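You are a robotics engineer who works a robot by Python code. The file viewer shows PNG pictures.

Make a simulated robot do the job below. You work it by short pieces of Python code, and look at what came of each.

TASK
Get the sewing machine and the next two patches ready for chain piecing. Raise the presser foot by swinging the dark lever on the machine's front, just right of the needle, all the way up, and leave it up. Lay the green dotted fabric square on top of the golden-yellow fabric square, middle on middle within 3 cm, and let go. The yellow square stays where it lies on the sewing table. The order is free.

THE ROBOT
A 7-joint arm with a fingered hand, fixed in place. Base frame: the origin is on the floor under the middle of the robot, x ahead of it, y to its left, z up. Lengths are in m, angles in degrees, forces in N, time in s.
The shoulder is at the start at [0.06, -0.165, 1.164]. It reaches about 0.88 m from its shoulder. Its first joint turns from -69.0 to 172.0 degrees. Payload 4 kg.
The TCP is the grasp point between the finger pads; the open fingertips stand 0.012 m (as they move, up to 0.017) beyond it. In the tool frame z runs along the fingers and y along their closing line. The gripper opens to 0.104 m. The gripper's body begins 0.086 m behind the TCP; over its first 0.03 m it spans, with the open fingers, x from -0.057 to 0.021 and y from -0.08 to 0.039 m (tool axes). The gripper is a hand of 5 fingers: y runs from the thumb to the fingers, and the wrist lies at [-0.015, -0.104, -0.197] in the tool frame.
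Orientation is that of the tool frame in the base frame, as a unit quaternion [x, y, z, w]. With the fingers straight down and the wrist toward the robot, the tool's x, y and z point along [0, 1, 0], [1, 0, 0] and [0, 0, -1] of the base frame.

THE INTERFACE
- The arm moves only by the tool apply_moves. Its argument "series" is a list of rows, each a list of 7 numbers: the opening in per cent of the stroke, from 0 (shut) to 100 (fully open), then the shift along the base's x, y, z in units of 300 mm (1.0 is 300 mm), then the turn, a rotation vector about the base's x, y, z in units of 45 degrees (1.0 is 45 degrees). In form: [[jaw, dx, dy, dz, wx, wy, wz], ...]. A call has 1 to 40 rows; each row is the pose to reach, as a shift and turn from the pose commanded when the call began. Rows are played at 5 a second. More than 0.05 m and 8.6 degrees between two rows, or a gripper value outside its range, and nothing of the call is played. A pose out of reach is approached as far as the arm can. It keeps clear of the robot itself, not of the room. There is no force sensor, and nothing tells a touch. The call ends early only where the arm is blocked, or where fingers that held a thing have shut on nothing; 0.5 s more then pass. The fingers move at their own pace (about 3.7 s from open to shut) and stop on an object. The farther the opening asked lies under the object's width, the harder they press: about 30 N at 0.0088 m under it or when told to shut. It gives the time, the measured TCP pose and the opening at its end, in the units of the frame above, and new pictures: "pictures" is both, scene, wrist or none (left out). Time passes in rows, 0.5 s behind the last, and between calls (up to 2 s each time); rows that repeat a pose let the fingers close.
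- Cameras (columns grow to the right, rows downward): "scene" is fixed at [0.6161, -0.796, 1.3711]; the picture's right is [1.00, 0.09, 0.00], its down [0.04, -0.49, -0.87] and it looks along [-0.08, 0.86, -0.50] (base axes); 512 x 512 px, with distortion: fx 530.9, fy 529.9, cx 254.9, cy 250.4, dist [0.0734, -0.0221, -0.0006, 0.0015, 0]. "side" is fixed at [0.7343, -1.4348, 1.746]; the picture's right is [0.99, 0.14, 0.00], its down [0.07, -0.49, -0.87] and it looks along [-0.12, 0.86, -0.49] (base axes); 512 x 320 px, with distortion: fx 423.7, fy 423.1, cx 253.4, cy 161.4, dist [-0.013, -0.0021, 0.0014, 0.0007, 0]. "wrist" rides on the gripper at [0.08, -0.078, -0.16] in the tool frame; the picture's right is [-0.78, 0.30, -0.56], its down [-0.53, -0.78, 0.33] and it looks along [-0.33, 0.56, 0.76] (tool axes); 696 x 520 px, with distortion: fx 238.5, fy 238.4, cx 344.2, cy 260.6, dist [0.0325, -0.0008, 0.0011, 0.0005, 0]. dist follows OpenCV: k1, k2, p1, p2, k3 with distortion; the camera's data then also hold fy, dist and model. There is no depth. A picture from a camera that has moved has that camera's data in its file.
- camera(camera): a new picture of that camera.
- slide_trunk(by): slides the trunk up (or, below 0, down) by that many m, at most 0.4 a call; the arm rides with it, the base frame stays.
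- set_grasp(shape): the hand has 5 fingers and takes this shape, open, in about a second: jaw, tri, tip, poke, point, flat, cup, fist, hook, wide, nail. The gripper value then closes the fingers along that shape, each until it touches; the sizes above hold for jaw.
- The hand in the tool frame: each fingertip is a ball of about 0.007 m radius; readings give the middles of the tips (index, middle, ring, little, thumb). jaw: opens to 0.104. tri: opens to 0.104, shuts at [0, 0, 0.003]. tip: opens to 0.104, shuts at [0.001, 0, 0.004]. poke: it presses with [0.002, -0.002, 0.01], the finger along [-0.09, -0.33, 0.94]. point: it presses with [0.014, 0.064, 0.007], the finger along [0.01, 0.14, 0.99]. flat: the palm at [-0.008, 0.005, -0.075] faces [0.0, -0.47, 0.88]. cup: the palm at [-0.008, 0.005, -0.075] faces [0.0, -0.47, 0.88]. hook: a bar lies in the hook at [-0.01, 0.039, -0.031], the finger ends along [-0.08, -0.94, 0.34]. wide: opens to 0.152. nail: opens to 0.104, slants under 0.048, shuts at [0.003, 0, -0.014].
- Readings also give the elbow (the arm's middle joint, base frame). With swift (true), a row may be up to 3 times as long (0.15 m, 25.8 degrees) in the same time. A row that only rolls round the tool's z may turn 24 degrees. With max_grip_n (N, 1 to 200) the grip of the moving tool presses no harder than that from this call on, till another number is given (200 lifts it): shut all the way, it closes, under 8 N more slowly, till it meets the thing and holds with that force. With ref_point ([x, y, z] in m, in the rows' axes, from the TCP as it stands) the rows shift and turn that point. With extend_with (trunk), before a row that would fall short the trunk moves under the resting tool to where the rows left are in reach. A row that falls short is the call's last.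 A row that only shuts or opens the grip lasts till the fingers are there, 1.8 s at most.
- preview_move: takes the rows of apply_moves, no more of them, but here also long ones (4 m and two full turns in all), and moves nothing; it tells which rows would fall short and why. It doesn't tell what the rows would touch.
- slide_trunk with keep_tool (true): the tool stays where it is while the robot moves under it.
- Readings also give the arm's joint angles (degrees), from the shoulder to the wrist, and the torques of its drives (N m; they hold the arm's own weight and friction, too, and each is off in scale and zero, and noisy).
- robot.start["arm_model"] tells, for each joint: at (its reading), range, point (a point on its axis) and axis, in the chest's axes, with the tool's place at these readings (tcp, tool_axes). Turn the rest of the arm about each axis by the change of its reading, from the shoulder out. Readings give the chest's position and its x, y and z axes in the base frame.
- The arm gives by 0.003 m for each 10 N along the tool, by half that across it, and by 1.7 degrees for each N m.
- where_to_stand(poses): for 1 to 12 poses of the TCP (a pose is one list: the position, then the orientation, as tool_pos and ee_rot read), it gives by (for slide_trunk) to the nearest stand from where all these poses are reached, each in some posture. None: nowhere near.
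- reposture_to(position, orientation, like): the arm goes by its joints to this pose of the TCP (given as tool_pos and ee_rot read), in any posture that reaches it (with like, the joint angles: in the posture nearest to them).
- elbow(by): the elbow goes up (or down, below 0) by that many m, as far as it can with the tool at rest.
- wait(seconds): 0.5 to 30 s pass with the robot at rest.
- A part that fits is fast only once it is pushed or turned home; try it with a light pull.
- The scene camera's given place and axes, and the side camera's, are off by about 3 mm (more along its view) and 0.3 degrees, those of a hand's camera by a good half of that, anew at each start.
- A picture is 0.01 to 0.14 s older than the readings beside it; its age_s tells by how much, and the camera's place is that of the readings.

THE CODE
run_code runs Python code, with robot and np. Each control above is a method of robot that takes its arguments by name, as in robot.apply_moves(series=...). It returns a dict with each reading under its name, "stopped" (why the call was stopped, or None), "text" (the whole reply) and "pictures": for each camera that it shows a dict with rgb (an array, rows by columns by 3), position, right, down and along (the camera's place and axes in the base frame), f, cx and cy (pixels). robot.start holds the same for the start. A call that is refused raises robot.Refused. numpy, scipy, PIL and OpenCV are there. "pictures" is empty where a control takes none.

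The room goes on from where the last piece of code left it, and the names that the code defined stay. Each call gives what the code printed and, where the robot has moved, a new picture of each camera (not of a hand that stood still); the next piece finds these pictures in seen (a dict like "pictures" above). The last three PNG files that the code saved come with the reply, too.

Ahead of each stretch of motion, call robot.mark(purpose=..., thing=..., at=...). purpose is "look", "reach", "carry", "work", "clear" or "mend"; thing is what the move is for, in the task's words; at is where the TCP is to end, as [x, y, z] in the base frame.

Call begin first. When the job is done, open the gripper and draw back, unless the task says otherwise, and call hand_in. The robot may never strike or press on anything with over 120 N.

Request:
begin()

```text
The code runs in /workdir/runs/start0.
t: 0.0
tool_pos: [0.3778, -0.3487, 1.1053]
ee_rot: [0.707, 0.708, 0.001, 0.0]
finger_gap: 0.1038
shape: jaw
fingertips: [[0.0066, 0.0583, 0.003], [-0.0107, 0.0585, 0.0036], [-0.0279, 0.0588, -0.0002], [-0.0429, 0.0565, -0.0193], [-0.0001, -0.0592, 0.0018]]
joint angles: [56.3, 108.1, -33.2, 129.0, 95.6, -69.6, 29.8]
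joint torques: [2.75, 6.94, 7.48, -2.06, -0.38, 0.76, -0.04]
elbow: [-0.0056, -0.4912, 1.23]
trunk travel left (down, up): [-0.659, 0.251]
chest position: [0.0004, -0.0039, 1.1647]
chest axes: [[1.0, 0.0004, -0.0006], [-0.0004, 1.0, 0.0038], [0.0006, -0.0038, 1.0]]
at 0 s; pictures: scene, wrist, side
```

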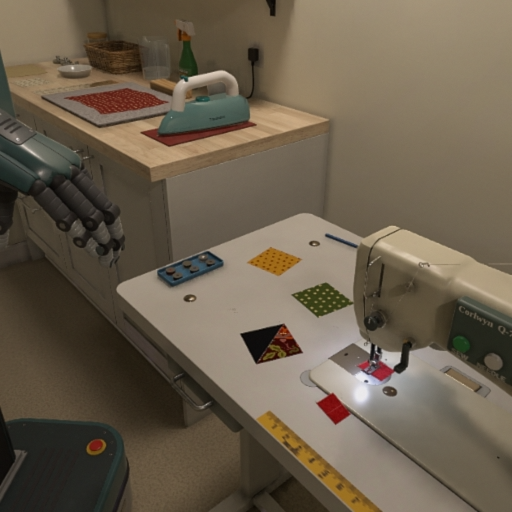

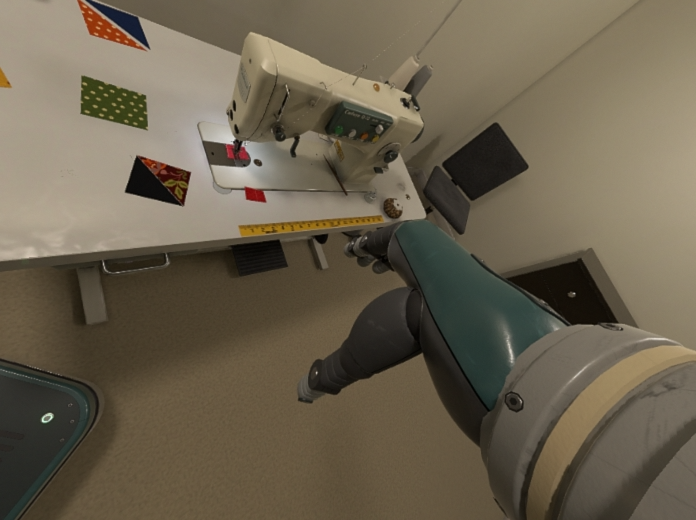

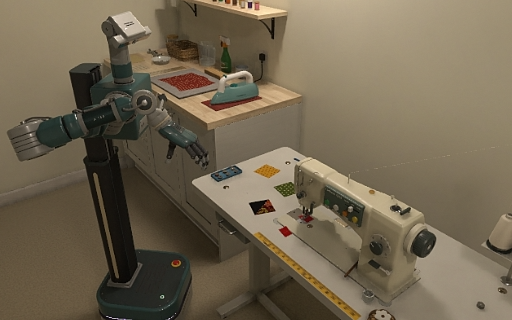

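```python
import numpy as np, cv2, json
from PIL import Image
s=robot.start
print(s.keys())
for k,v in s.items():
    if k not in('pictures',): print(k, v)
for k,p in s['pictures'].items():
    print(k,{a:(b if a!='rgb' else b.shape) for a,b in p.items()})
def crop(p,box,scale,name):
    im=Image.fromarray(np.asarray(p['rgb']).astype(np.uint8)).crop(box)
    im=im.resize((im.width*scale,im.height*scale),Image.BICUBIC); im.save(name)
P0=s['pictures']
crop(P0['scene'],(230,210,512,440),4,'a.png')
crop(P0['wrist'],(170,20,440,240),4,'b.png')
crop(P0['side'],(180,130,450,320),4,'c.png')
```

```text
dict_keys(['stopped', 'text', 't', 'tool_pos', 'ee_rot', 'finger_gap', 'shape', 'fingertips', 'joint angles', 'joint torques', 'elbow', 'trunk travel left (down, up)', 'chest position', 'chest axes', 'pictures', 'arm_model'])
stopped None
text t: 0.0
tool_pos: [0.3778, -0.3487, 1.1053]
ee_rot: [0.707, 0.708, 0.001, 0.0]
finger_gap: 0.1038
shape: jaw
fingertips: [[0.0066, 0.0583, 0.003], [-0.0107, 0.0585, 0.0036], [-0.0279, 0.0588, -0.0002], [-0.0429, 0.0565, -0.0193], [-0.0001, -0.0592, 0.0018]]
joint angles: [56.3, 108.1, -33.2, 129.0, 95.6, -69.6, 29.8]
joint torques: [2.75, 6.94, 7.48, -2.06, -0.38, 0.76, -0.04]
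elbow: [-0.0056, -0.4912, 1.23]
trunk travel left (down, up): [-0.659, 0.251]
chest position: [0.0004, -0.0039, 1.1647]
chest axes: [[1.0, 0.0004, -0.0006], [-0.0004, 1.0, 0.0038], [0.0006, -0.0038, 1.0]]
t 0.0
tool_pos [0.3778, -0.3487, 1.1053]
ee_rot [0.707, 0.708, 0.001, 0.0]
finger_gap 0.1038
shape jaw
fingertips [[0.0066, 0.0583, 0.003], [-0.0107, 0.0585, 0.0036], [-0.0279, 0.0588, -0.0002], [-0.0429, 0.0565, -0.0193], [-0.0001, -0.0592, 0.0018]]
joint angles [56.3, 108.1, -33.2, 129.0, 95.6, -69.6, 29.8]
joint torques [2.75, 6.94, 7.48, -2.06, -0.38, 0.76, -0.04]
elbow [-0.0056, -0.4912, 1.23]
trunk travel left (down, up) [-0.659, 0.251]
chest position [0.0004, -0.0039, 1.1647]
chest axes [[1.0, 0.0004, -0.0006], [-0.0004, 1.0, 0.0038], [0.0006, -0.0038, 1.0]]
arm_model {'at': [56.34, 108.07, -33.15, 129.05, 95.56, -69.55, 29.82], 'range': [[-66.0, 170.0], [-23.0, 147.0], [-147.0, 147.0], [2.0, 144.0], [-164.0, 164.0], [-115.0, 115.0], [-172.0, 172.0]], 'point': [[0.0593, -0.0906, 0.0003], [0.0593, -0.1606, 0.0006], [0.0329, -0.2575, 0.0184], [-0.0106, -0.487, 0.0684], [0.0846, -0.4559, 0.0975], [0.2715, -0.3541, 0.1428], [0.3047, -0.3544, 0.0989]], 'axis': [[0.0, -1.0, 0.0038], [-0.5538, -0.0031, -0.8326], [-0.2583, -0.95, 0.1754], [-0.3598, 0.2631, 0.8952], [0.859, 0.4679, 0.2078], [0.3974, -0.8652, 0.3058], [0.6026, -0.0053, -0.798]], 'slides': [False, False, False, False, False, False, False], 'tcp': [0.3762, -0.3404, -0.0545], 'tool_axes': [[-0.0005, 1.0, -0.007], [1.0, 0.0005, 0.001], [0.001, -0.007, -1.0]]}
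scene {'position': array([ 0.6161, -0.796 ,  1.3711]), 'right': array([0.9961, 0.0887, 0.    ]), 'down': array([ 0.044 , -0.494 , -0.8683]), 'along': array([-0.077 ,  0.8649, -0.496 ]), 'f': 530.9, 'cx': 254.9, 'cy': 250.4, 'fy': 529.9, 'dist': array([ 0.0734, -0.0221, -0.0006,  0.0015,  0.    ]), 'model': 'radial', 'age_s': 0.108, 'rgb': (512, 512, 3)}
wrist {'position': array([ 0.3003, -0.2686,  1.2665]), 'right': array([ 0.2976, -0.7762,  0.5557]), 'down': array([-0.7765, -0.5355, -0.3322]), 'along': array([ 0.5553, -0.3327, -0.7622]), 'f': 238.5, 'cx': 344.2, 'cy': 260.6, 'fy': 238.4, 'dist': array([ 0.0325, -0.0008,  0.0011,  0.0005,  0.    ]), 'model': 'radial', 'age_s': 0.027, 'rgb': (520, 696, 3)}
side {'position': array([ 0.7343, -1.4348,  1.746 ]), 'right': array([0.9907, 0.1363, 0.    ]), 'down': array([ 0.0669, -0.4863, -0.8712]), 'along': array([-0.1188,  0.8631, -0.4909]), 'f': 423.7, 'cx': 253.4, 'cy': 161.4, 'fy': 423.1, 'dist': array([-0.013 , -0.0021,  0.0014,  0.0007,  0.    ]), 'model': 'radial', 'age_s': 0.083, 'rgb': (320, 512, 3)}
at 0 s; pictures: a.png, b.png, c.png
```

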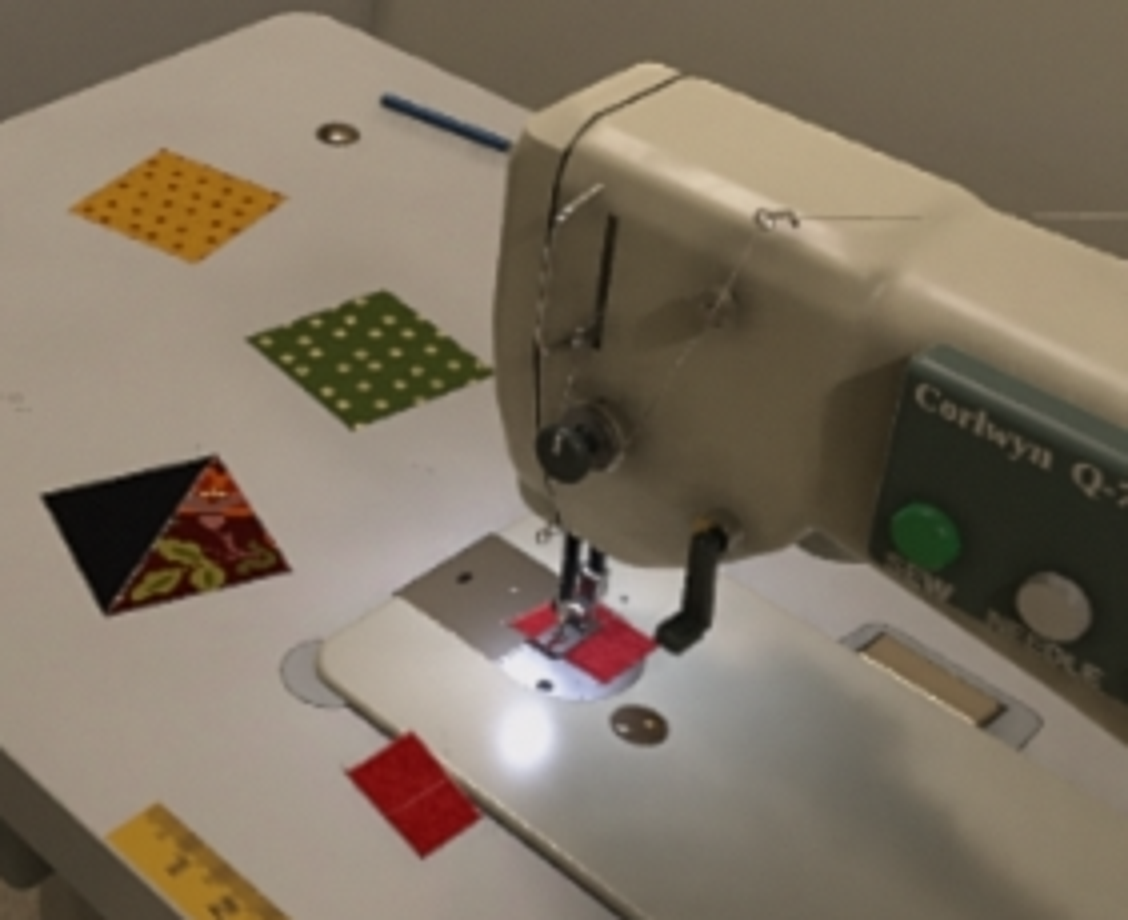

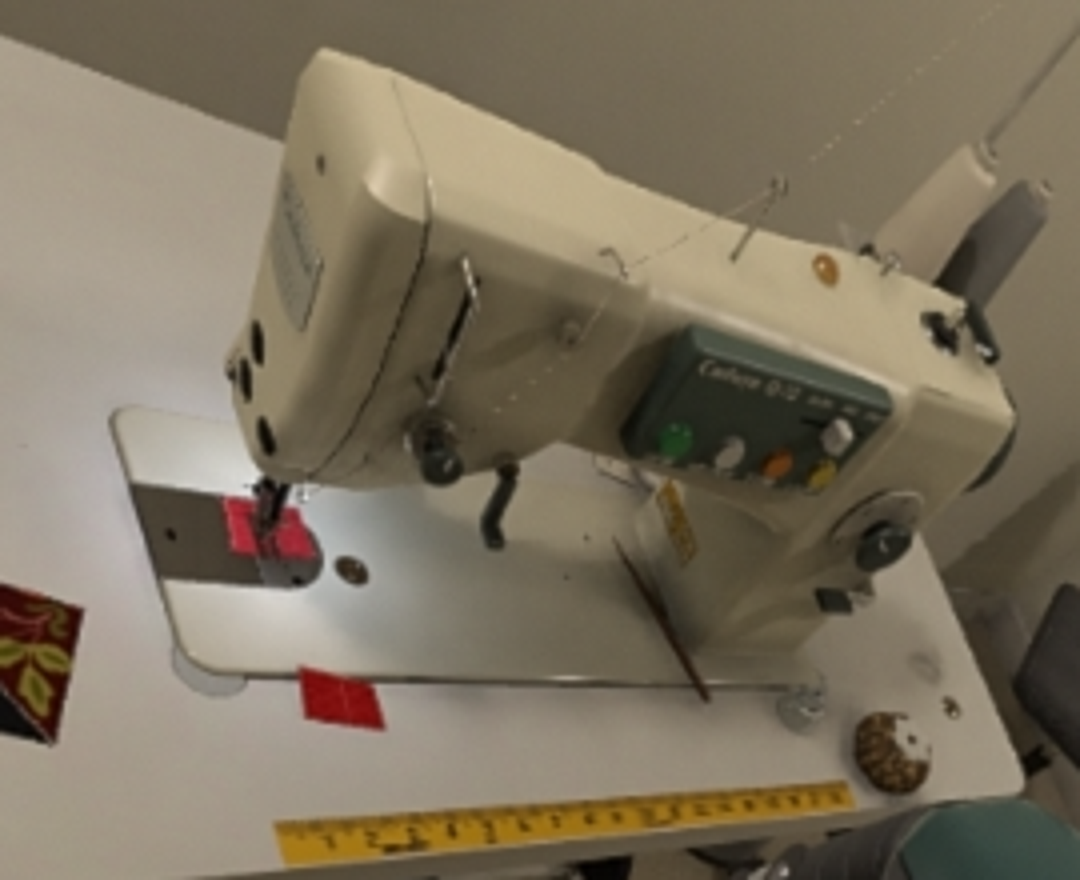

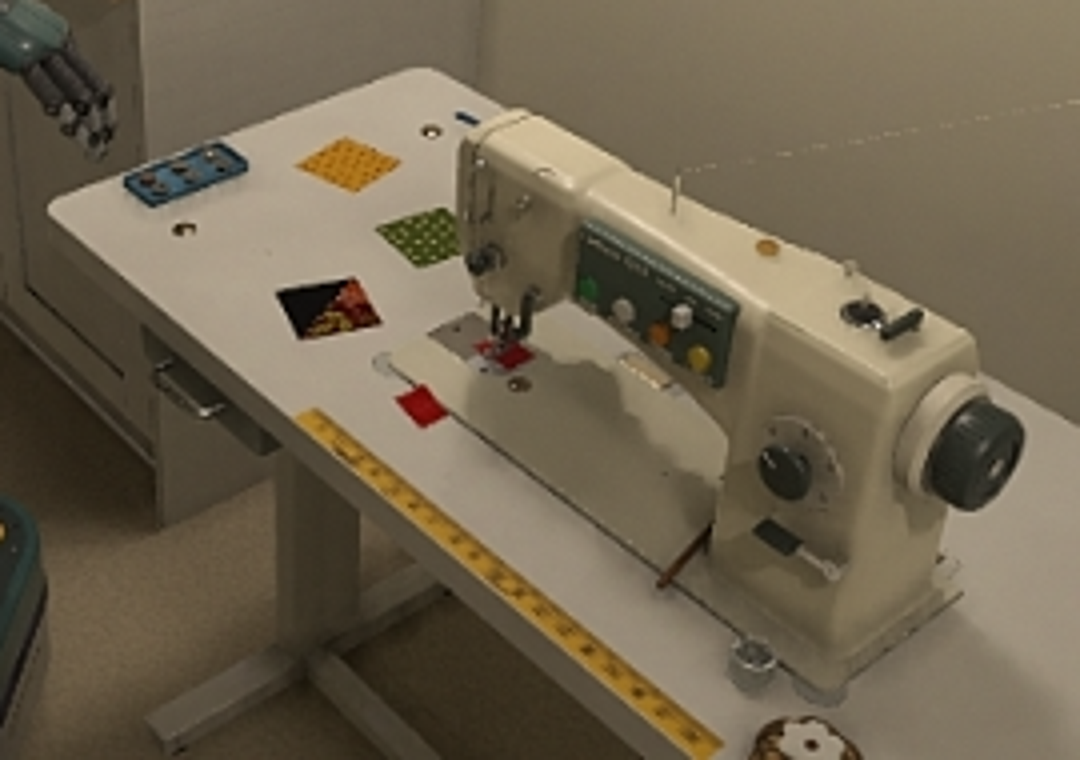

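```python
from scipy.spatial.transform import Rotation as Rot
def Kof(p): return np.array([[p['f'],0,p['cx']],[0,p.get('fy',p['f']),p['cy']],[0,0,1.]])
def Rof(p):
    M=np.array([p['right'],p['down'],p['along']],float).T
    U,_,Vt=np.linalg.svd(M); return U@Vt
def ray(p,uv):
    x=cv2.undistortPoints(np.array([[uv]],float),Kof(p),np.array(p['dist'],float))[0,0]
    d=Rof(p)@np.array([x[0],x[1],1]); return np.array(p['position'],float),d/np.linalg.norm(d)
def proj(p,X):
    X=np.atleast_2d(np.array(X,float)); Xc=(X-np.array(p['position']))@Rof(p)
    uv,_=cv2.projectPoints(Xc,np.zeros(3),np.zeros(3),Kof(p),np.array(p['dist'],float)); return uv[:,0]
def tri(obs):
    A=np.zeros((3,3));b=np.zeros(3)
    for p,uv in obs:
        o,d=ray(p,uv); M=np.eye(3)-np.outer(d,d); A+=M;b+=M@o
    X=np.linalg.solve(A,b)
    return X,[np.round(proj(p,X)[0]-uv,1) for p,uv in obs]
def onz(p,uv,z):
    o,d=ray(p,uv); return o+d*(z-o[2])/d[2]
def avgpic(cam,n=6):
    ps=[robot.camera(camera=cam)['pictures'][cam] for i in range(n)]
    p=dict(ps[-1]); p['rgb']=np.mean([q['rgb'].astype(float) for q in ps],0).round().astype(np.uint8); return p
A0={c:avgpic(c) for c in('scene','wrist','side')}
sc,wr,sd=A0['scene'],A0['wrist'],A0['side']
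def a(x,y): return (230+(x+.5)/4-.5,210+(y+.5)/4-.5)
def b(x,y): return (170+(x+.5)/4-.5,20+(y+.5)/4-.5)
def c(x,y): return (180+(x+.5)/4-.5,130+(y+.5)/4-.5)
for n,o in dict(
 screw=[(sc,a(639,724)),(wr,b(351,570)),(sd,c(518,384))],
 ruler=[(sc,a(158,802)),(wr,b(276,823)),(sd,c(315,408))],
 greenbtn=[(sc,a(922,537)),(wr,b(676,440)),(sd,c(587,291))],
 tension=[(sc,a(562,454)),(wr,b(441,465)),(sd,c(476,262))],
 pivot=[(sc,a(712,535)),(wr,b(508,470)),(sd,c(530,297))],
 tip=[(sc,a(670,641)),(wr,b(495,543))],
 bend=[(sc,a(700,620)),(wr,b(490,520))],
 ycorner=[(sc,a(194,264)),(sd,c(354,193))],
 ycorner2=[(sc,a(69,210)),(sd,c(297,166))],
 gcorner=[(sc,a(247,339)),(sd,c(376,229)),(wr,(81,116))],
 gcorner2=[(sc,a(353,431)),(sd,c(418,268)),(wr,(147.5,129))],
 gcorner3=[(sc,a(385,290)),(wr,(81,75.5))],
 ).items():
    X,e=tri(o); print(n,X.round(4),e)
crop(sc,(350,300,440,400),10,'a.png')
crop(wr,(255,110,335,180),12,'b.png')
crop(wr,(0,0,220,220),4,'c.png')
```

```text
screw [ 0.7681 -0.1654  0.7658] [array([-1.1,  1.4]), array([ 0.1, -1.3]), array([-0.1,  0.1])]
ruler [ 0.5852 -0.2212  0.7634] [array([-0.7,  1.6]), array([-0.1, -1. ]), array([-0.1, -0.2])]
greenbtn [ 0.8138 -0.2792  0.9553] [array([-0.4,  2.8]), array([ 0.2, -1.4]), array([-0.2, -0.3])]
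tension [ 0.7218 -0.1941  0.916 ] [array([-0.5,  1.2]), array([ 0.1, -1.9]), array([-0.3,  0.3])]
pivot [ 0.7704 -0.2168  0.9013] [array([-0.5,  2.2]), array([ 0.1, -1.4]), array([-0.2, -0.2])]
tip [ 0.758  -0.2307  0.8666] [array([-1.3,  1.7]), array([ 0.1, -1.4])]
bend [ 0.769  -0.2214  0.8682] [array([-1.4,  1.9]), array([ 0.2, -1.5])]
ycorner [0.5797 0.1743 0.7527] [array([-0.2,  0.6]), array([ 0.1, -0.3])]
ycorner2 [0.5009 0.2797 0.7195] [array([-0.1,  0.6]), array([ 0.1, -0.3])]
gcorner [0.6096 0.0879 0.7606] [array([-0.7,  2.3]), array([-0.6,  0.1]), array([-1. , -4.2])]
gcorner2 [0.6616 0.0163 0.7637] [array([-0.5,  1. ]), array([-0.1,  0. ]), array([-0.2, -1.5])]
gcorner3 [0.6788 0.139  0.7626] [array([-1. ,  1.5]), array([-0.6, -2.6])]
at 0 s; pictures: a.png, b.png, c.png
```

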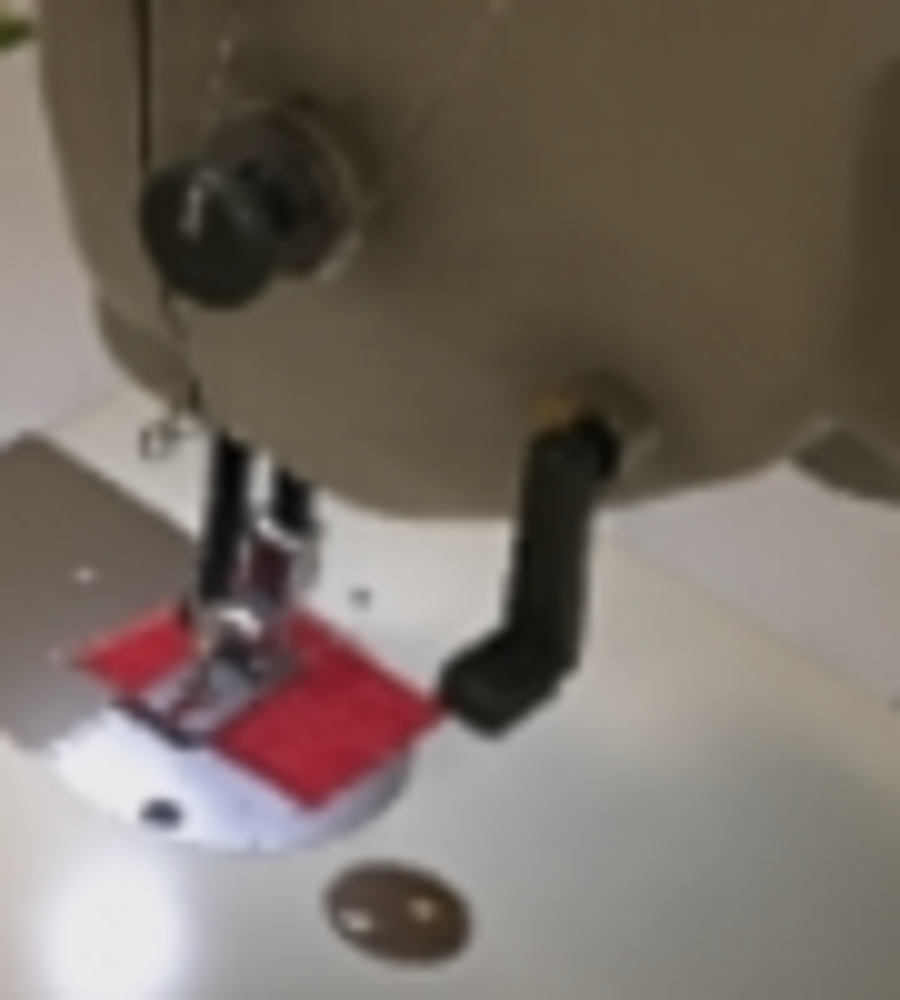

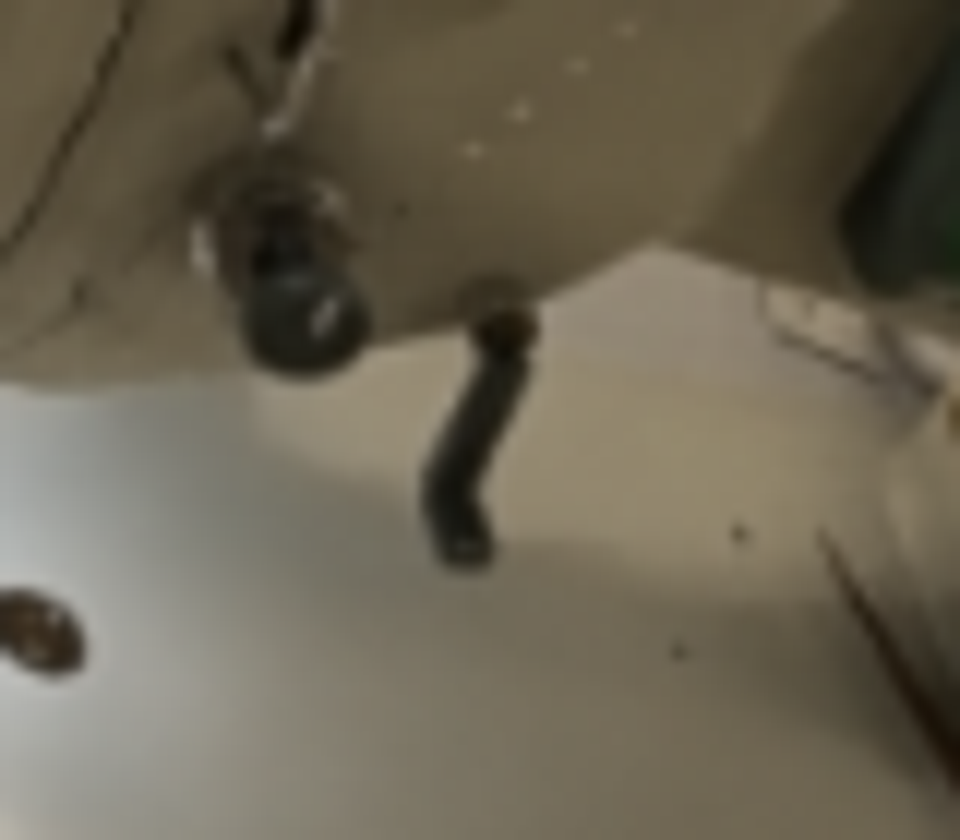

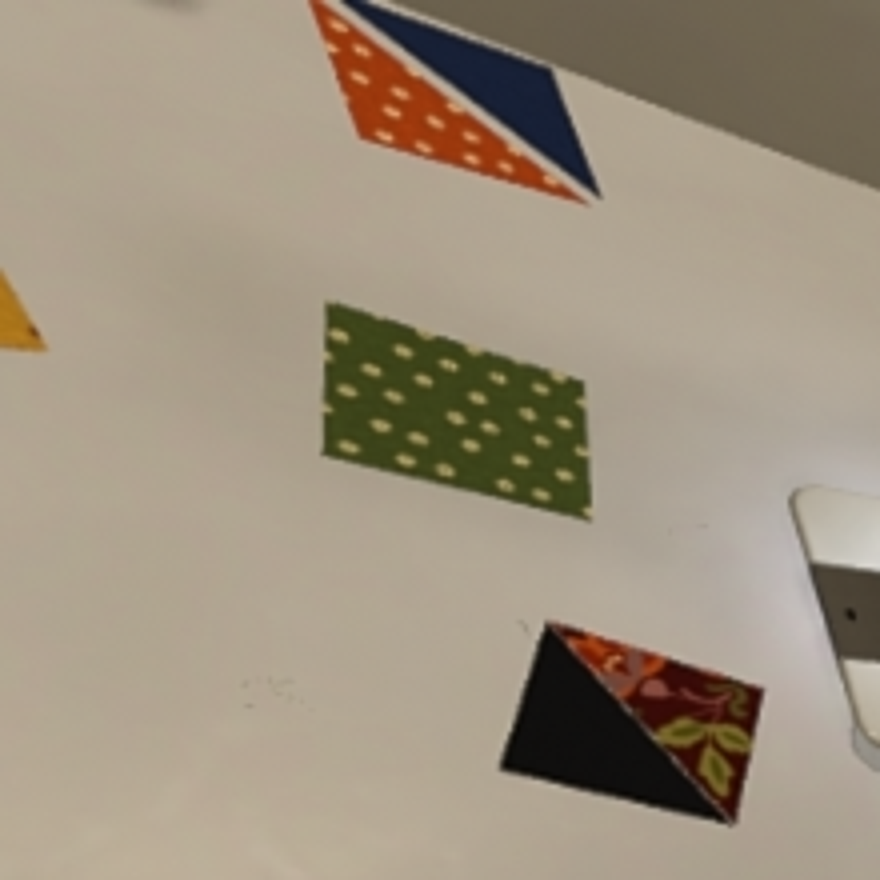

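```python
from scipy.ndimage import map_coordinates
def refine_quad(p,q,w=2.5,iters=2):
    img=p['rgb'].astype(float); q=np.array(q,float)
    ch=img[...,2]  # blue channel: table bright, patches dark
    for it in range(iters):
        cen=q.mean(0); lines=[]
        for i in range(len(q)):
            A,B=q[i],q[(i+1)%len(q)]; t=(B-A)/np.linalg.norm(B-A); n=np.array([-t[1],t[0]])
            if n@(A-cen)<0:n=-n
            pts=[]
            for s in np.linspace(.12,.88,25):
                P=A+(B-A)*s; o=np.linspace(-w,w,41)
                v=map_coordinates(ch,[(P[1]+o*n[1]),(P[0]+o*n[0])],order=1,mode='nearest')
                lo,hi=v[:6].mean(),v[-6:].mean()
                if hi-lo<30: continue
                k=np.where(v>(lo+hi)/2)[0][0]
                if k==0: continue
                oo=o[k-1]+(o[k]-o[k-1])*((lo+hi)/2-v[k-1])/(v[k]-v[k-1])
                pts.append(P+oo*n)
            if len(pts)<4: pts=[A,B]
            l=cv2.fitLine(np.array(pts,np.float32),cv2.DIST_HUBER,0.3,.01,.01).ravel(); lines.append(l)
        nq=[]
        for i in range(len(q)):
            l1,l2=lines[i-1],lines[i]
            s=np.linalg.solve(np.array([l1[:2],-l2[:2]]).T,l2[2:]-l1[2:]); nq.append(l1[2:]+s[0]*l1[:2])
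        q=np.array(nq,float)
    return q
def d4(x,y): return ((x+.5)/4-.5,(y+.5)/4-.5)
Q={}
Q['g','sc']=refine_quad(sc,[a(247,339),a(385,290),a(496,373),a(353,431)])
Q['g','wr']=refine_quad(wr,[d4(323,454),d4(327,301),d4(584,381),d4(593,521)])
Q['k','sc']=refine_quad(sc,[a(41,494),a(217,455),a(292,572),a(107,615)])
Q['k','wr']=refine_quad(wr,[d4(500,769),d4(547,622),d4(765,688),d4(735,826)])
Q['k','sd']=refine_quad(sd,[c(276,290),c(357,277),c(383,323),c(299,340)],w=2)
Q['y','sc']=refine_quad(sc,[a(69,210),a(164,148),a(288,196),a(194,264)])
Q['y','sd']=refine_quad(sd,[c(297,166),c(346,137),c(402,161),c(354,193)],w=2)
Q['r','sc']=refine_quad(sc,[a(346,771),a(411,731),a(483,817),a(423,858)])
Q['r','wr']=refine_quad(wr,[b(302,719),b(299,666),b(374,684),b(386,731)],w=2)
cams={'sc':sc,'wr':wr,'sd':sd}
for k,q in Q.items():
    X=np.array([onz(cams[k[1]],u,0.762) for u in q]); print(k,q.round(1).tolist()); print('   ',X[:,:2].round(4).tolist(),X.mean(0).round(4),np.linalg.norm(X-np.roll(X,1,0),axis=1).round(4))
```

```text
('g', 'sc') [[290.4, 294.2], [325.9, 281.8], [353.5, 303.0], [317.6, 317.2]]
    [[0.6087, 0.0947], [0.6812, 0.147], [0.7329, 0.0753], [0.6622, 0.0225]] [0.6712 0.0849 0.762 ] [0.0899 0.0894 0.0884 0.0882]
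('g', 'wr') [[80.3, 113.4], [80.9, 74.5], [145.3, 95.2], [147.7, 129.9]]
    [[0.6062, 0.0845], [0.6771, 0.137], [0.7282, 0.066], [0.6585, 0.0135]] [0.6675 0.0753 0.762 ] [0.0882 0.0882 0.0875 0.0872]
('k', 'sc') [[239.7, 333.2], [283.7, 323.2], [302.6, 352.3], [255.7, 363.8]]
    [[0.521, -0.0385], [0.5992, -0.002], [0.635, -0.0805], [0.5569, -0.1169]] [ 0.578  -0.0595  0.762 ] [0.0863 0.0863 0.0863 0.0862]
('k', 'wr') [[124.3, 192.0], [136.1, 154.5], [190.6, 171.8], [183.1, 205.9]]
    [[0.5191, -0.0459], [0.5964, -0.0096], [0.6315, -0.0874], [0.5548, -0.1228]] [ 0.5754 -0.0665  0.762 ] [0.0848 0.0854 0.0854 0.0845]
('k', 'sd') [[248.1, 202.3], [268.6, 199.0], [275.1, 210.7], [254.6, 214.9]]
    [[0.5209, -0.0411], [0.6004, -0.0069], [0.6343, -0.0836], [0.5582, -0.1219]] [ 0.5785 -0.0634  0.762 ] [0.089  0.0866 0.0838 0.0852]
('y', 'sc') [[246.2, 262.0], [270.4, 246.9], [302.2, 259.0], [278.3, 275.5]]
    [[0.5069, 0.2123], [0.5563, 0.286], [0.6308, 0.2369], [0.5809, 0.1628]] [0.5687 0.2245 0.762 ] [0.0889 0.0887 0.0892 0.0893]
('y', 'sd') [[253.0, 171.1], [265.5, 163.8], [280.8, 170.3], [268.0, 177.7]]
    [[0.5067, 0.2057], [0.5555, 0.28], [0.6312, 0.2304], [0.5805, 0.1584]] [0.5685 0.2186 0.762 ] [0.0877 0.0889 0.0905 0.088 ]
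('r', 'sc') [[315.8, 403.0], [331.7, 393.0], [352.4, 412.3], [335.1, 424.3]]
    [[0.6561, -0.1957], [0.6812, -0.1723], [0.7103, -0.2091], [0.6836, -0.2346]] [ 0.6828 -0.2029  0.762 ] [0.0477 0.0343 0.047  0.0369]
('r', 'wr') [[245.9, 199.4], [244.1, 186.5], [262.3, 189.4], [266.2, 202.2]]
    [[0.6524, -0.2006], [0.6803, -0.1802], [0.7048, -0.2144], [0.6795, -0.2389]] [ 0.6793 -0.2085  0.762 ] [0.0469 0.0345 0.0421 0.0352]
at 0 s; pictures: none, as the robot has not moved
```

```python
from scipy.optimize import least_squares
def adj(p,d):
    q=dict(p); R=Rof(p)@Rot.from_rotvec(d[3:6]).as_matrix()
    q['position']=np.array(p['position'])+Rof(p)@d[:3]; q['right'],q['down'],q['along']=R.T; return q
tab={}
for (n,cn),q in Q.items():
    if n=='r': continue
    for i,u in enumerate(q): tab.setdefault((n,i),[]).append((cn,u))
free=dict(screw=[('sc',a(639,724)),('wr',b(351,570)),('sd',c(518,384))],
 greenbtn=[('sc',a(922,537)),('wr',b(676,440)),('sd',c(587,291))],
 tension=[('sc',a(562,454)),('wr',b(441,465)),('sd',c(476,262))],
 ruler=[('sc',a(158,802)),('wr',b(276,823)),('sd',c(315,408))],
 hole=[('sc',a(463,577)),('wr',b(170,535))],
 hole2=[('sc',a(544,685)),('wr',b(298,580))],
 needlebtn=[('sc',a(1050,610)),('wr',b(731,454)),('sd',c(621,308))],
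 oil=[('wr',b(824,269)),('sd',c(767,247))],
 rulerend=[('wr',b(845,781)),('sd',c(726,742))],
 )
tab['bolt1']=[('sc',a(337,133)),('sd',c(430,131))]
tk=list(tab); fk=list(free); cn=['sc','wr','sd']
x0=np.r_[np.zeros(18),0.762,np.ravel([onz(cams[tab[k][0][0]],tab[k][0][1],.762)[:2] for k in tk]),np.ravel([tri([(cams[c_],u) for c_,u in free[k]])[0] for k in fk])]
def res(x):
    C={n:adj(cams[n],x[6*i:6*i+6]) for i,n in enumerate(cn)}; r=[]
    for i,n in enumerate(cn):
        f=0.6 if n=='wr' else 1
        r+=list(x[6*i:6*i+6]/(f*np.array([.002,.002,.003,.004,.004,.004])))
    for j,k in enumerate(tk):
        X=np.r_[x[19+2*j:21+2*j],x[18]]
        for n,u in tab[k]: r+=list((proj(C[n],X)[0]-u)/0.25)
    o=19+2*len(tk)
    for j,k in enumerate(fk):
        for n,u in free[k]: r+=list((proj(C[n],x[o+3*j:o+3*j+3])[0]-u)/0.4)
    return np.array(r)
sol=least_squares(res,x0,loss='soft_l1'); x=sol.x
cov=np.linalg.inv(sol.jac.T@sol.jac)
print(x[:18].reshape(3,6).round(4),x[18],np.sqrt(cov[18,18]),sol.cost)
for j,k in enumerate(tk): print(k,x[19+2*j:21+2*j].round(4))
o=19+2*len(tk)
for j,k in enumerate(fk): print(k,x[o+3*j:o+3*j+3].round(4))
D={n:x[6*i:6*i+6] for i,n in enumerate(cn)}
C={n:adj(cams[n],D[n]) for n in cn}
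print([onz(C['wr'],d4(*u),x[18]).round(3) for u in [(360,137),(590,205),(552,68),(310,0)]])
print('bed',[onz(C['wr'],b(*u),x[18]+.002).round(3) for u in [(240,676),(780,686),(112,425),(175,630)]])
print('edge',[onz(C['wr'],u,x[18]).round(3) for u in [(0,261),(400,222)]])
crop(sd,(0,0,256,200),4,'a.png')
crop(sc,(0,80,160,290),5,'b.png')
crop(wr,(270,190,520,440),4,'c.png')
```

```text
[[ 0.0002  0.0014  0.001  -0.0036 -0.0007 -0.0002]
 [ 0.0002 -0.0003 -0.0013  0.0021  0.0008 -0.0003]
 [-0.0003  0.0004  0.     -0.0011  0.0003  0.0029]] 0.7598601283849712 0.0031550797660276683 9.872565289174382
('g', 0) [0.6086 0.0879]
('g', 1) [0.6803 0.141 ]
('g', 2) [0.732  0.0696]
('g', 3) [0.6617 0.0166]
('k', 0) [ 0.5211 -0.0436]
('k', 1) [ 0.5991 -0.007 ]
('k', 2) [ 0.6346 -0.0852]
('k', 3) [ 0.5571 -0.1212]
('y', 0) [0.5071 0.2047]
('y', 1) [0.5561 0.2778]
('y', 2) [0.6304 0.2291]
('y', 3) [0.5807 0.1561]
bolt1 [0.6565 0.3057]
screw [ 0.7695 -0.1655  0.763 ]
greenbtn [ 0.8138 -0.2795  0.9549]
tension [ 0.7223 -0.1946  0.9137]
ruler [ 0.5859 -0.2216  0.7611]
hole [ 0.7068 -0.0867  0.7634]
hole2 [ 0.735  -0.1485  0.764 ]
needlebtn [ 0.8409 -0.3089  0.9558]
oil [ 0.9474 -0.2948  1.0153]
rulerend [ 0.9252 -0.5578  0.7592]
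[array([0.775, 0.198, 0.76 ]), array([0.839, 0.14 , 0.76 ]), array([0.907, 0.205, 0.76 ]), array([0.828, 0.258, 0.76 ])]
bed [array([ 0.654, -0.16 ,  0.762]), array([ 0.963, -0.467,  0.762]), array([ 0.748, -0.028,  0.762]), array([ 0.655, -0.122,  0.762])]
edge [array([ 0.35 , -0.025,  0.76 ]), array([ 0.961, -0.643,  0.76 ])]
at 0 s; pictures: a.png, b.png, c.png
```

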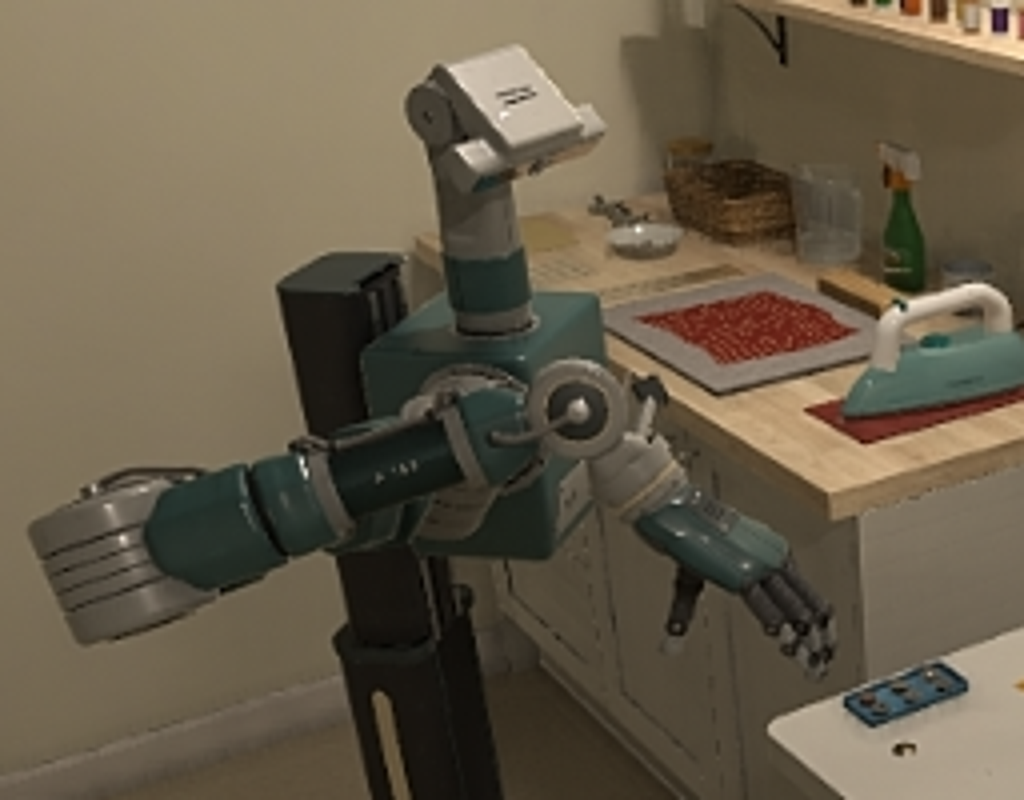

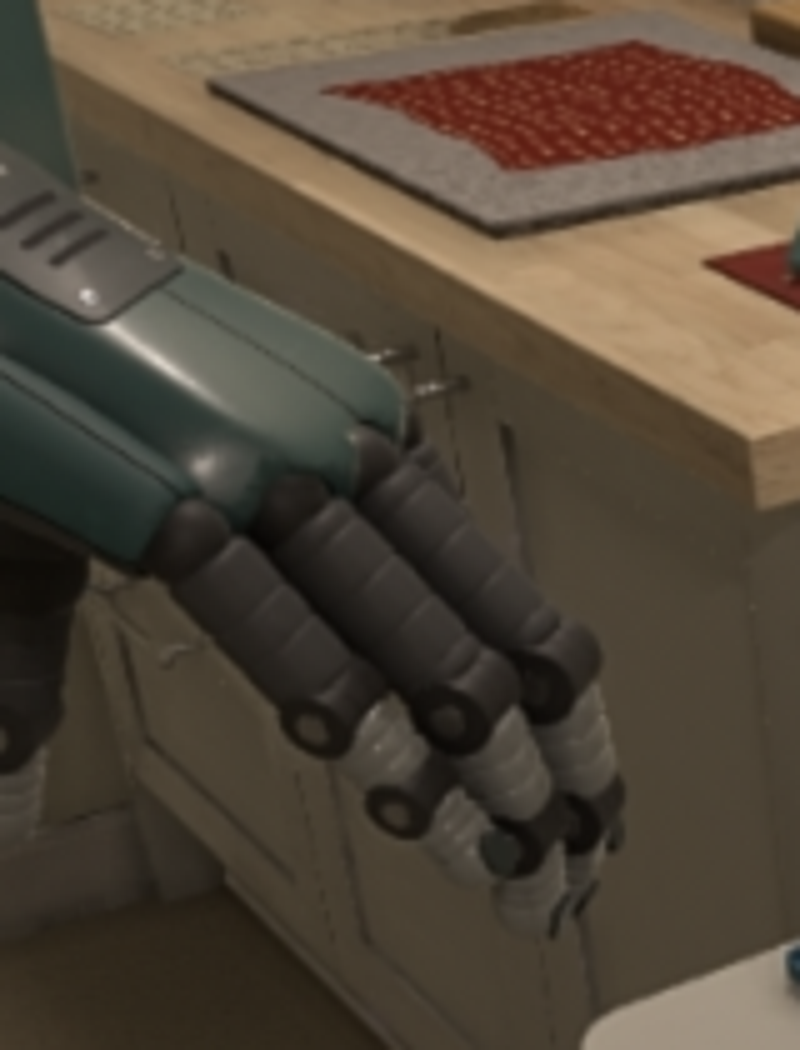

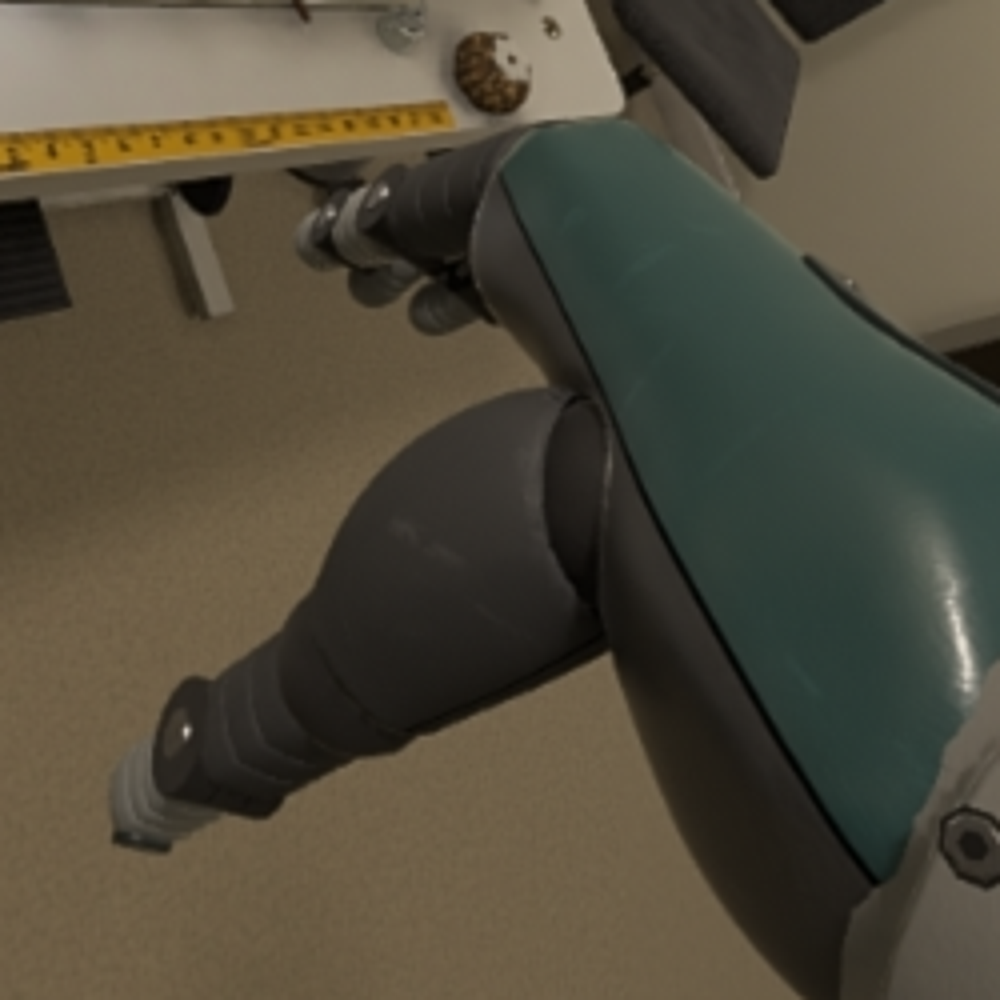

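```python
from scipy.spatial.transform import Slerp
from scipy.interpolate import PchipInterpolator
R0=Rot.from_matrix(np.array([[0,1,0],[1,0,0],[0,0,-1.]]).T)
def Rdown(yaw): return Rot.from_euler('z',yaw,degrees=True)*R0
cmd={'p':np.array(s['tool_pos']),'R':Rot.from_quat(s['ee_rot']),'j':100.}
LOG=[]
def rows_from(poses,base=None):
    base=base or cmd
    return [[float(j)]+list(map(float,(np.array(p)-base['p'])/.3))+list(map(float,np.degrees((R*base['R'].inv()).as_rotvec())/45)) for p,R,j in poses]
def seg(p1,R1=None,j1=None,n=None,step=.035,astep=6,start=None,ease=True):
    p0,Ra,j0=start if start else (cmd['p'],cmd['R'],cmd['j'])
    R1=R1 if R1 is not None else Ra; j1=j0 if j1 is None else j1; p1=np.array(p1,float)
    ang=np.degrees((R1*Ra.inv()).magnitude())
    if n is None: n=int(max(1,np.ceil(max(np.linalg.norm(p1-p0)/step,ang/astep))))
    out=[]
    for i in range(1,n+1):
        t=i/n
        if ease: t=.5*t+.5*(3*t*t-2*t**3)
        out.append((p0+(p1-p0)*t,Rot.from_rotvec((R1*Ra.inv()).as_rotvec()*t)*Ra,j0+(j1-j0)*t))
    return out
def show(r):
    for k in('stopped','t','tool_pos','ee_rot','finger_gap','fingertips','joint angles','joint torques','elbow','chest position'): print(k,r.get(k))
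def go(poses,**kw):
    r=robot.apply_moves(series=rows_from(poses),**kw)
    cmd['p'],cmd['R'],cmd['j']=np.array(poses[-1][0],float),poses[-1][1],poses[-1][2]
    LOG.append((dict(cmd),r)); show(r)
    print('err mm',((np.array(r['tool_pos'])-cmd['p'])*1000).round(1),'deg',np.degrees((Rot.from_quat(r['ee_rot'])*cmd['R'].inv()).as_rotvec()).round(2))
    if r['stopped']: print(r['text'])
    return r
def tips(r): return np.array(r['tool_pos'])+Rot.from_quat(r['ee_rot']).apply(np.array(r['fingertips']))
G=np.array([0.6706,0.0788]); Y=np.array([0.5686,0.2169])
pv=robot.preview_move(series=rows_from([([.568,-.071,.93],Rdown(24),60),([*G,.82],Rdown(36.5),40),([*G,.772],Rdown(36.5),40),([*G,.85],Rdown(40),0),([*Y,.85],Rdown(56.4),0),([*Y,.772],Rdown(56.4),0)]))
print(pv['text'])
def cropg(p,box,scale,name,gam=.55,mode=Image.LANCZOS):
    im=np.asarray(p['rgb'])[box[1]:box[3],box[0]:box[2]].astype(float)/255
    im=Image.fromarray((255*im**gam).astype(np.uint8)); im.resize((im.width*scale,im.height*scale),mode).save(name)
sc2=avgpic('scene',20)
cropg(sc2,(385,332,425,382),20,'a.png')
cropg(avgpic('side',20),(295,195,325,222),24,'b.png')
```

```text
every row is in reach
fingertips at the last pose, as now bent (base frame): [[0.595, 0.27, 0.771], [0.61, 0.261, 0.77], [0.624, 0.252, 0.774], [0.635, 0.242, 0.793], [0.535, 0.169, 0.772]]
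at 0 s; pictures: scene, wrist, side, a.png, b.png
```

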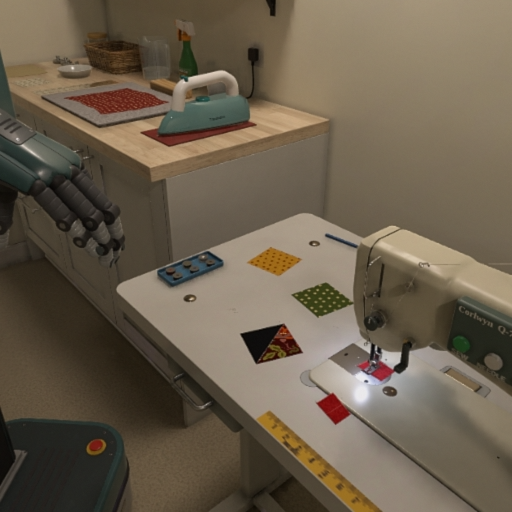

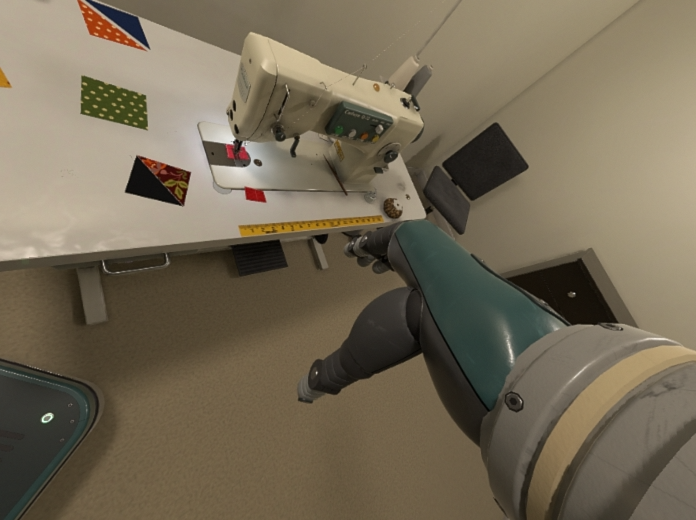

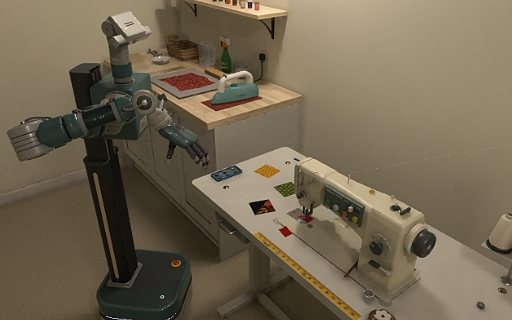

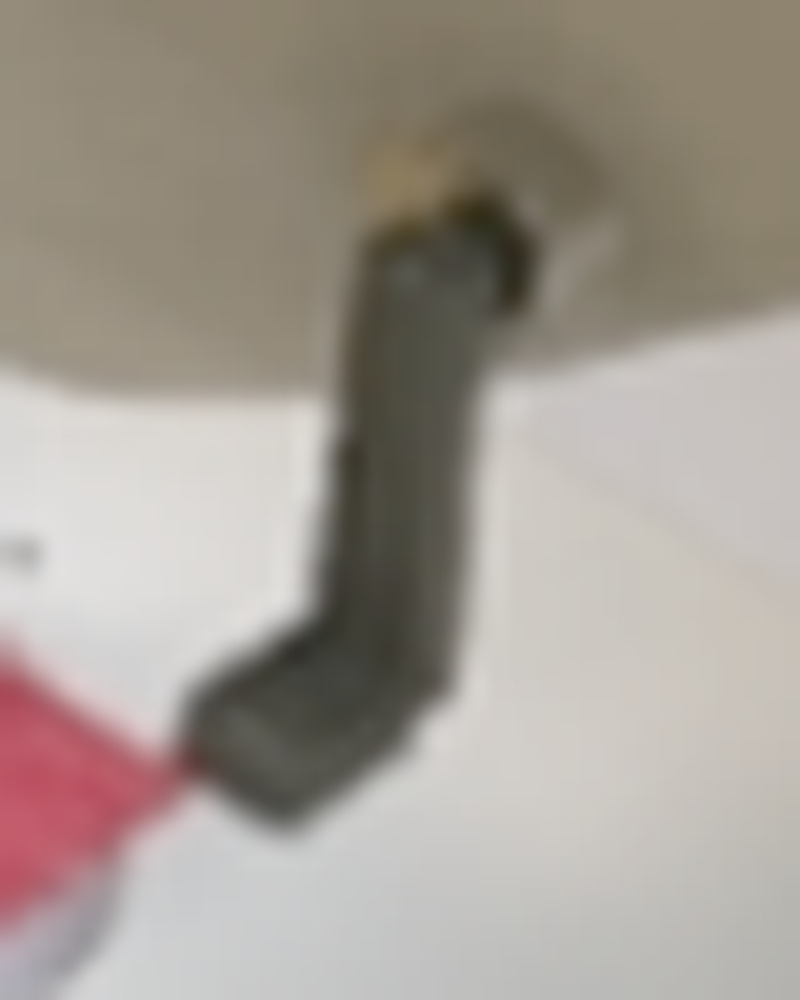

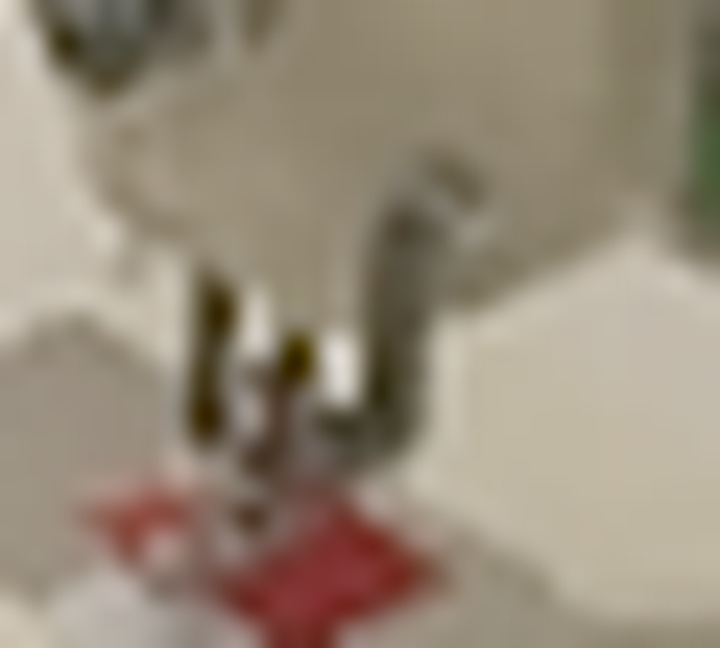

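```python
robot.mark(purpose="reach",thing="green dotted fabric square",at=[0.6706,0.0788,0.775])
r=robot.set_grasp(shape='tip'); show(r)
r=go(seg([.575,-.06,.925],Rdown(24),55,step=.036))
A1={c_:avgpic(c_) for c_ in('scene','wrist','side')}; r1=r
uv=proj(A1['wrist'],[.765,-.22,.885])[0].astype(int); print(uv)
cropg(A1['wrist'],(uv[0]-45,uv[1]-45,uv[0]+45,uv[1]+45),10,'a.png',.7)
```

```text
stopped None
t 0.9
tool_pos [0.3764, -0.3487, 1.1066]
ee_rot [0.707, 0.707, 0.002, -0.001]
finger_gap 0.1031
fingertips [[0.0011, 0.0588, 0.0022], [-0.0094, -0.0044, -0.0417], [-0.0241, -0.0071, -0.052], [-0.0368, -0.0083, -0.056], [-0.0001, -0.0592, 0.0018]]
joint angles [56.4, 108.2, -33.2, 129.1, 95.7, -69.5, 29.8]
joint torques [3.02, 7.19, 7.51, -2.17, -0.38, 0.7, -0.06]
elbow [-0.0114, -0.4926, 1.2337]
chest position [0.0004, -0.0039, 1.1647]
stopped None
t 4.3
tool_pos [0.5756, -0.0574, 0.9257]
ee_rot [0.545, 0.838, 0.0, 0.003]
finger_gap 0.0577
fingertips [[-0.0006, 0.0357, 0.0037], [-0.0096, -0.004, -0.0477], [-0.025, -0.007, -0.0546], [-0.0357, -0.0079, -0.0622], [-0.0002, -0.0361, 0.0028]]
joint angles [56.0, 36.2, -52.3, 106.5, 47.3, -79.6, 30.8]
joint torques [16.66, 1.6, 7.76, 3.4, -0.44, 0.59, -0.01]
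elbow [0.3072, -0.3553, 1.0157]
chest position [0.003, -0.0026, 1.1633]
err mm [0.6 2.6 0.7] deg [-0.19 -0.29 -0.08]
[465 317]
at 4 s; pictures: scene, wrist, side, a.png
```

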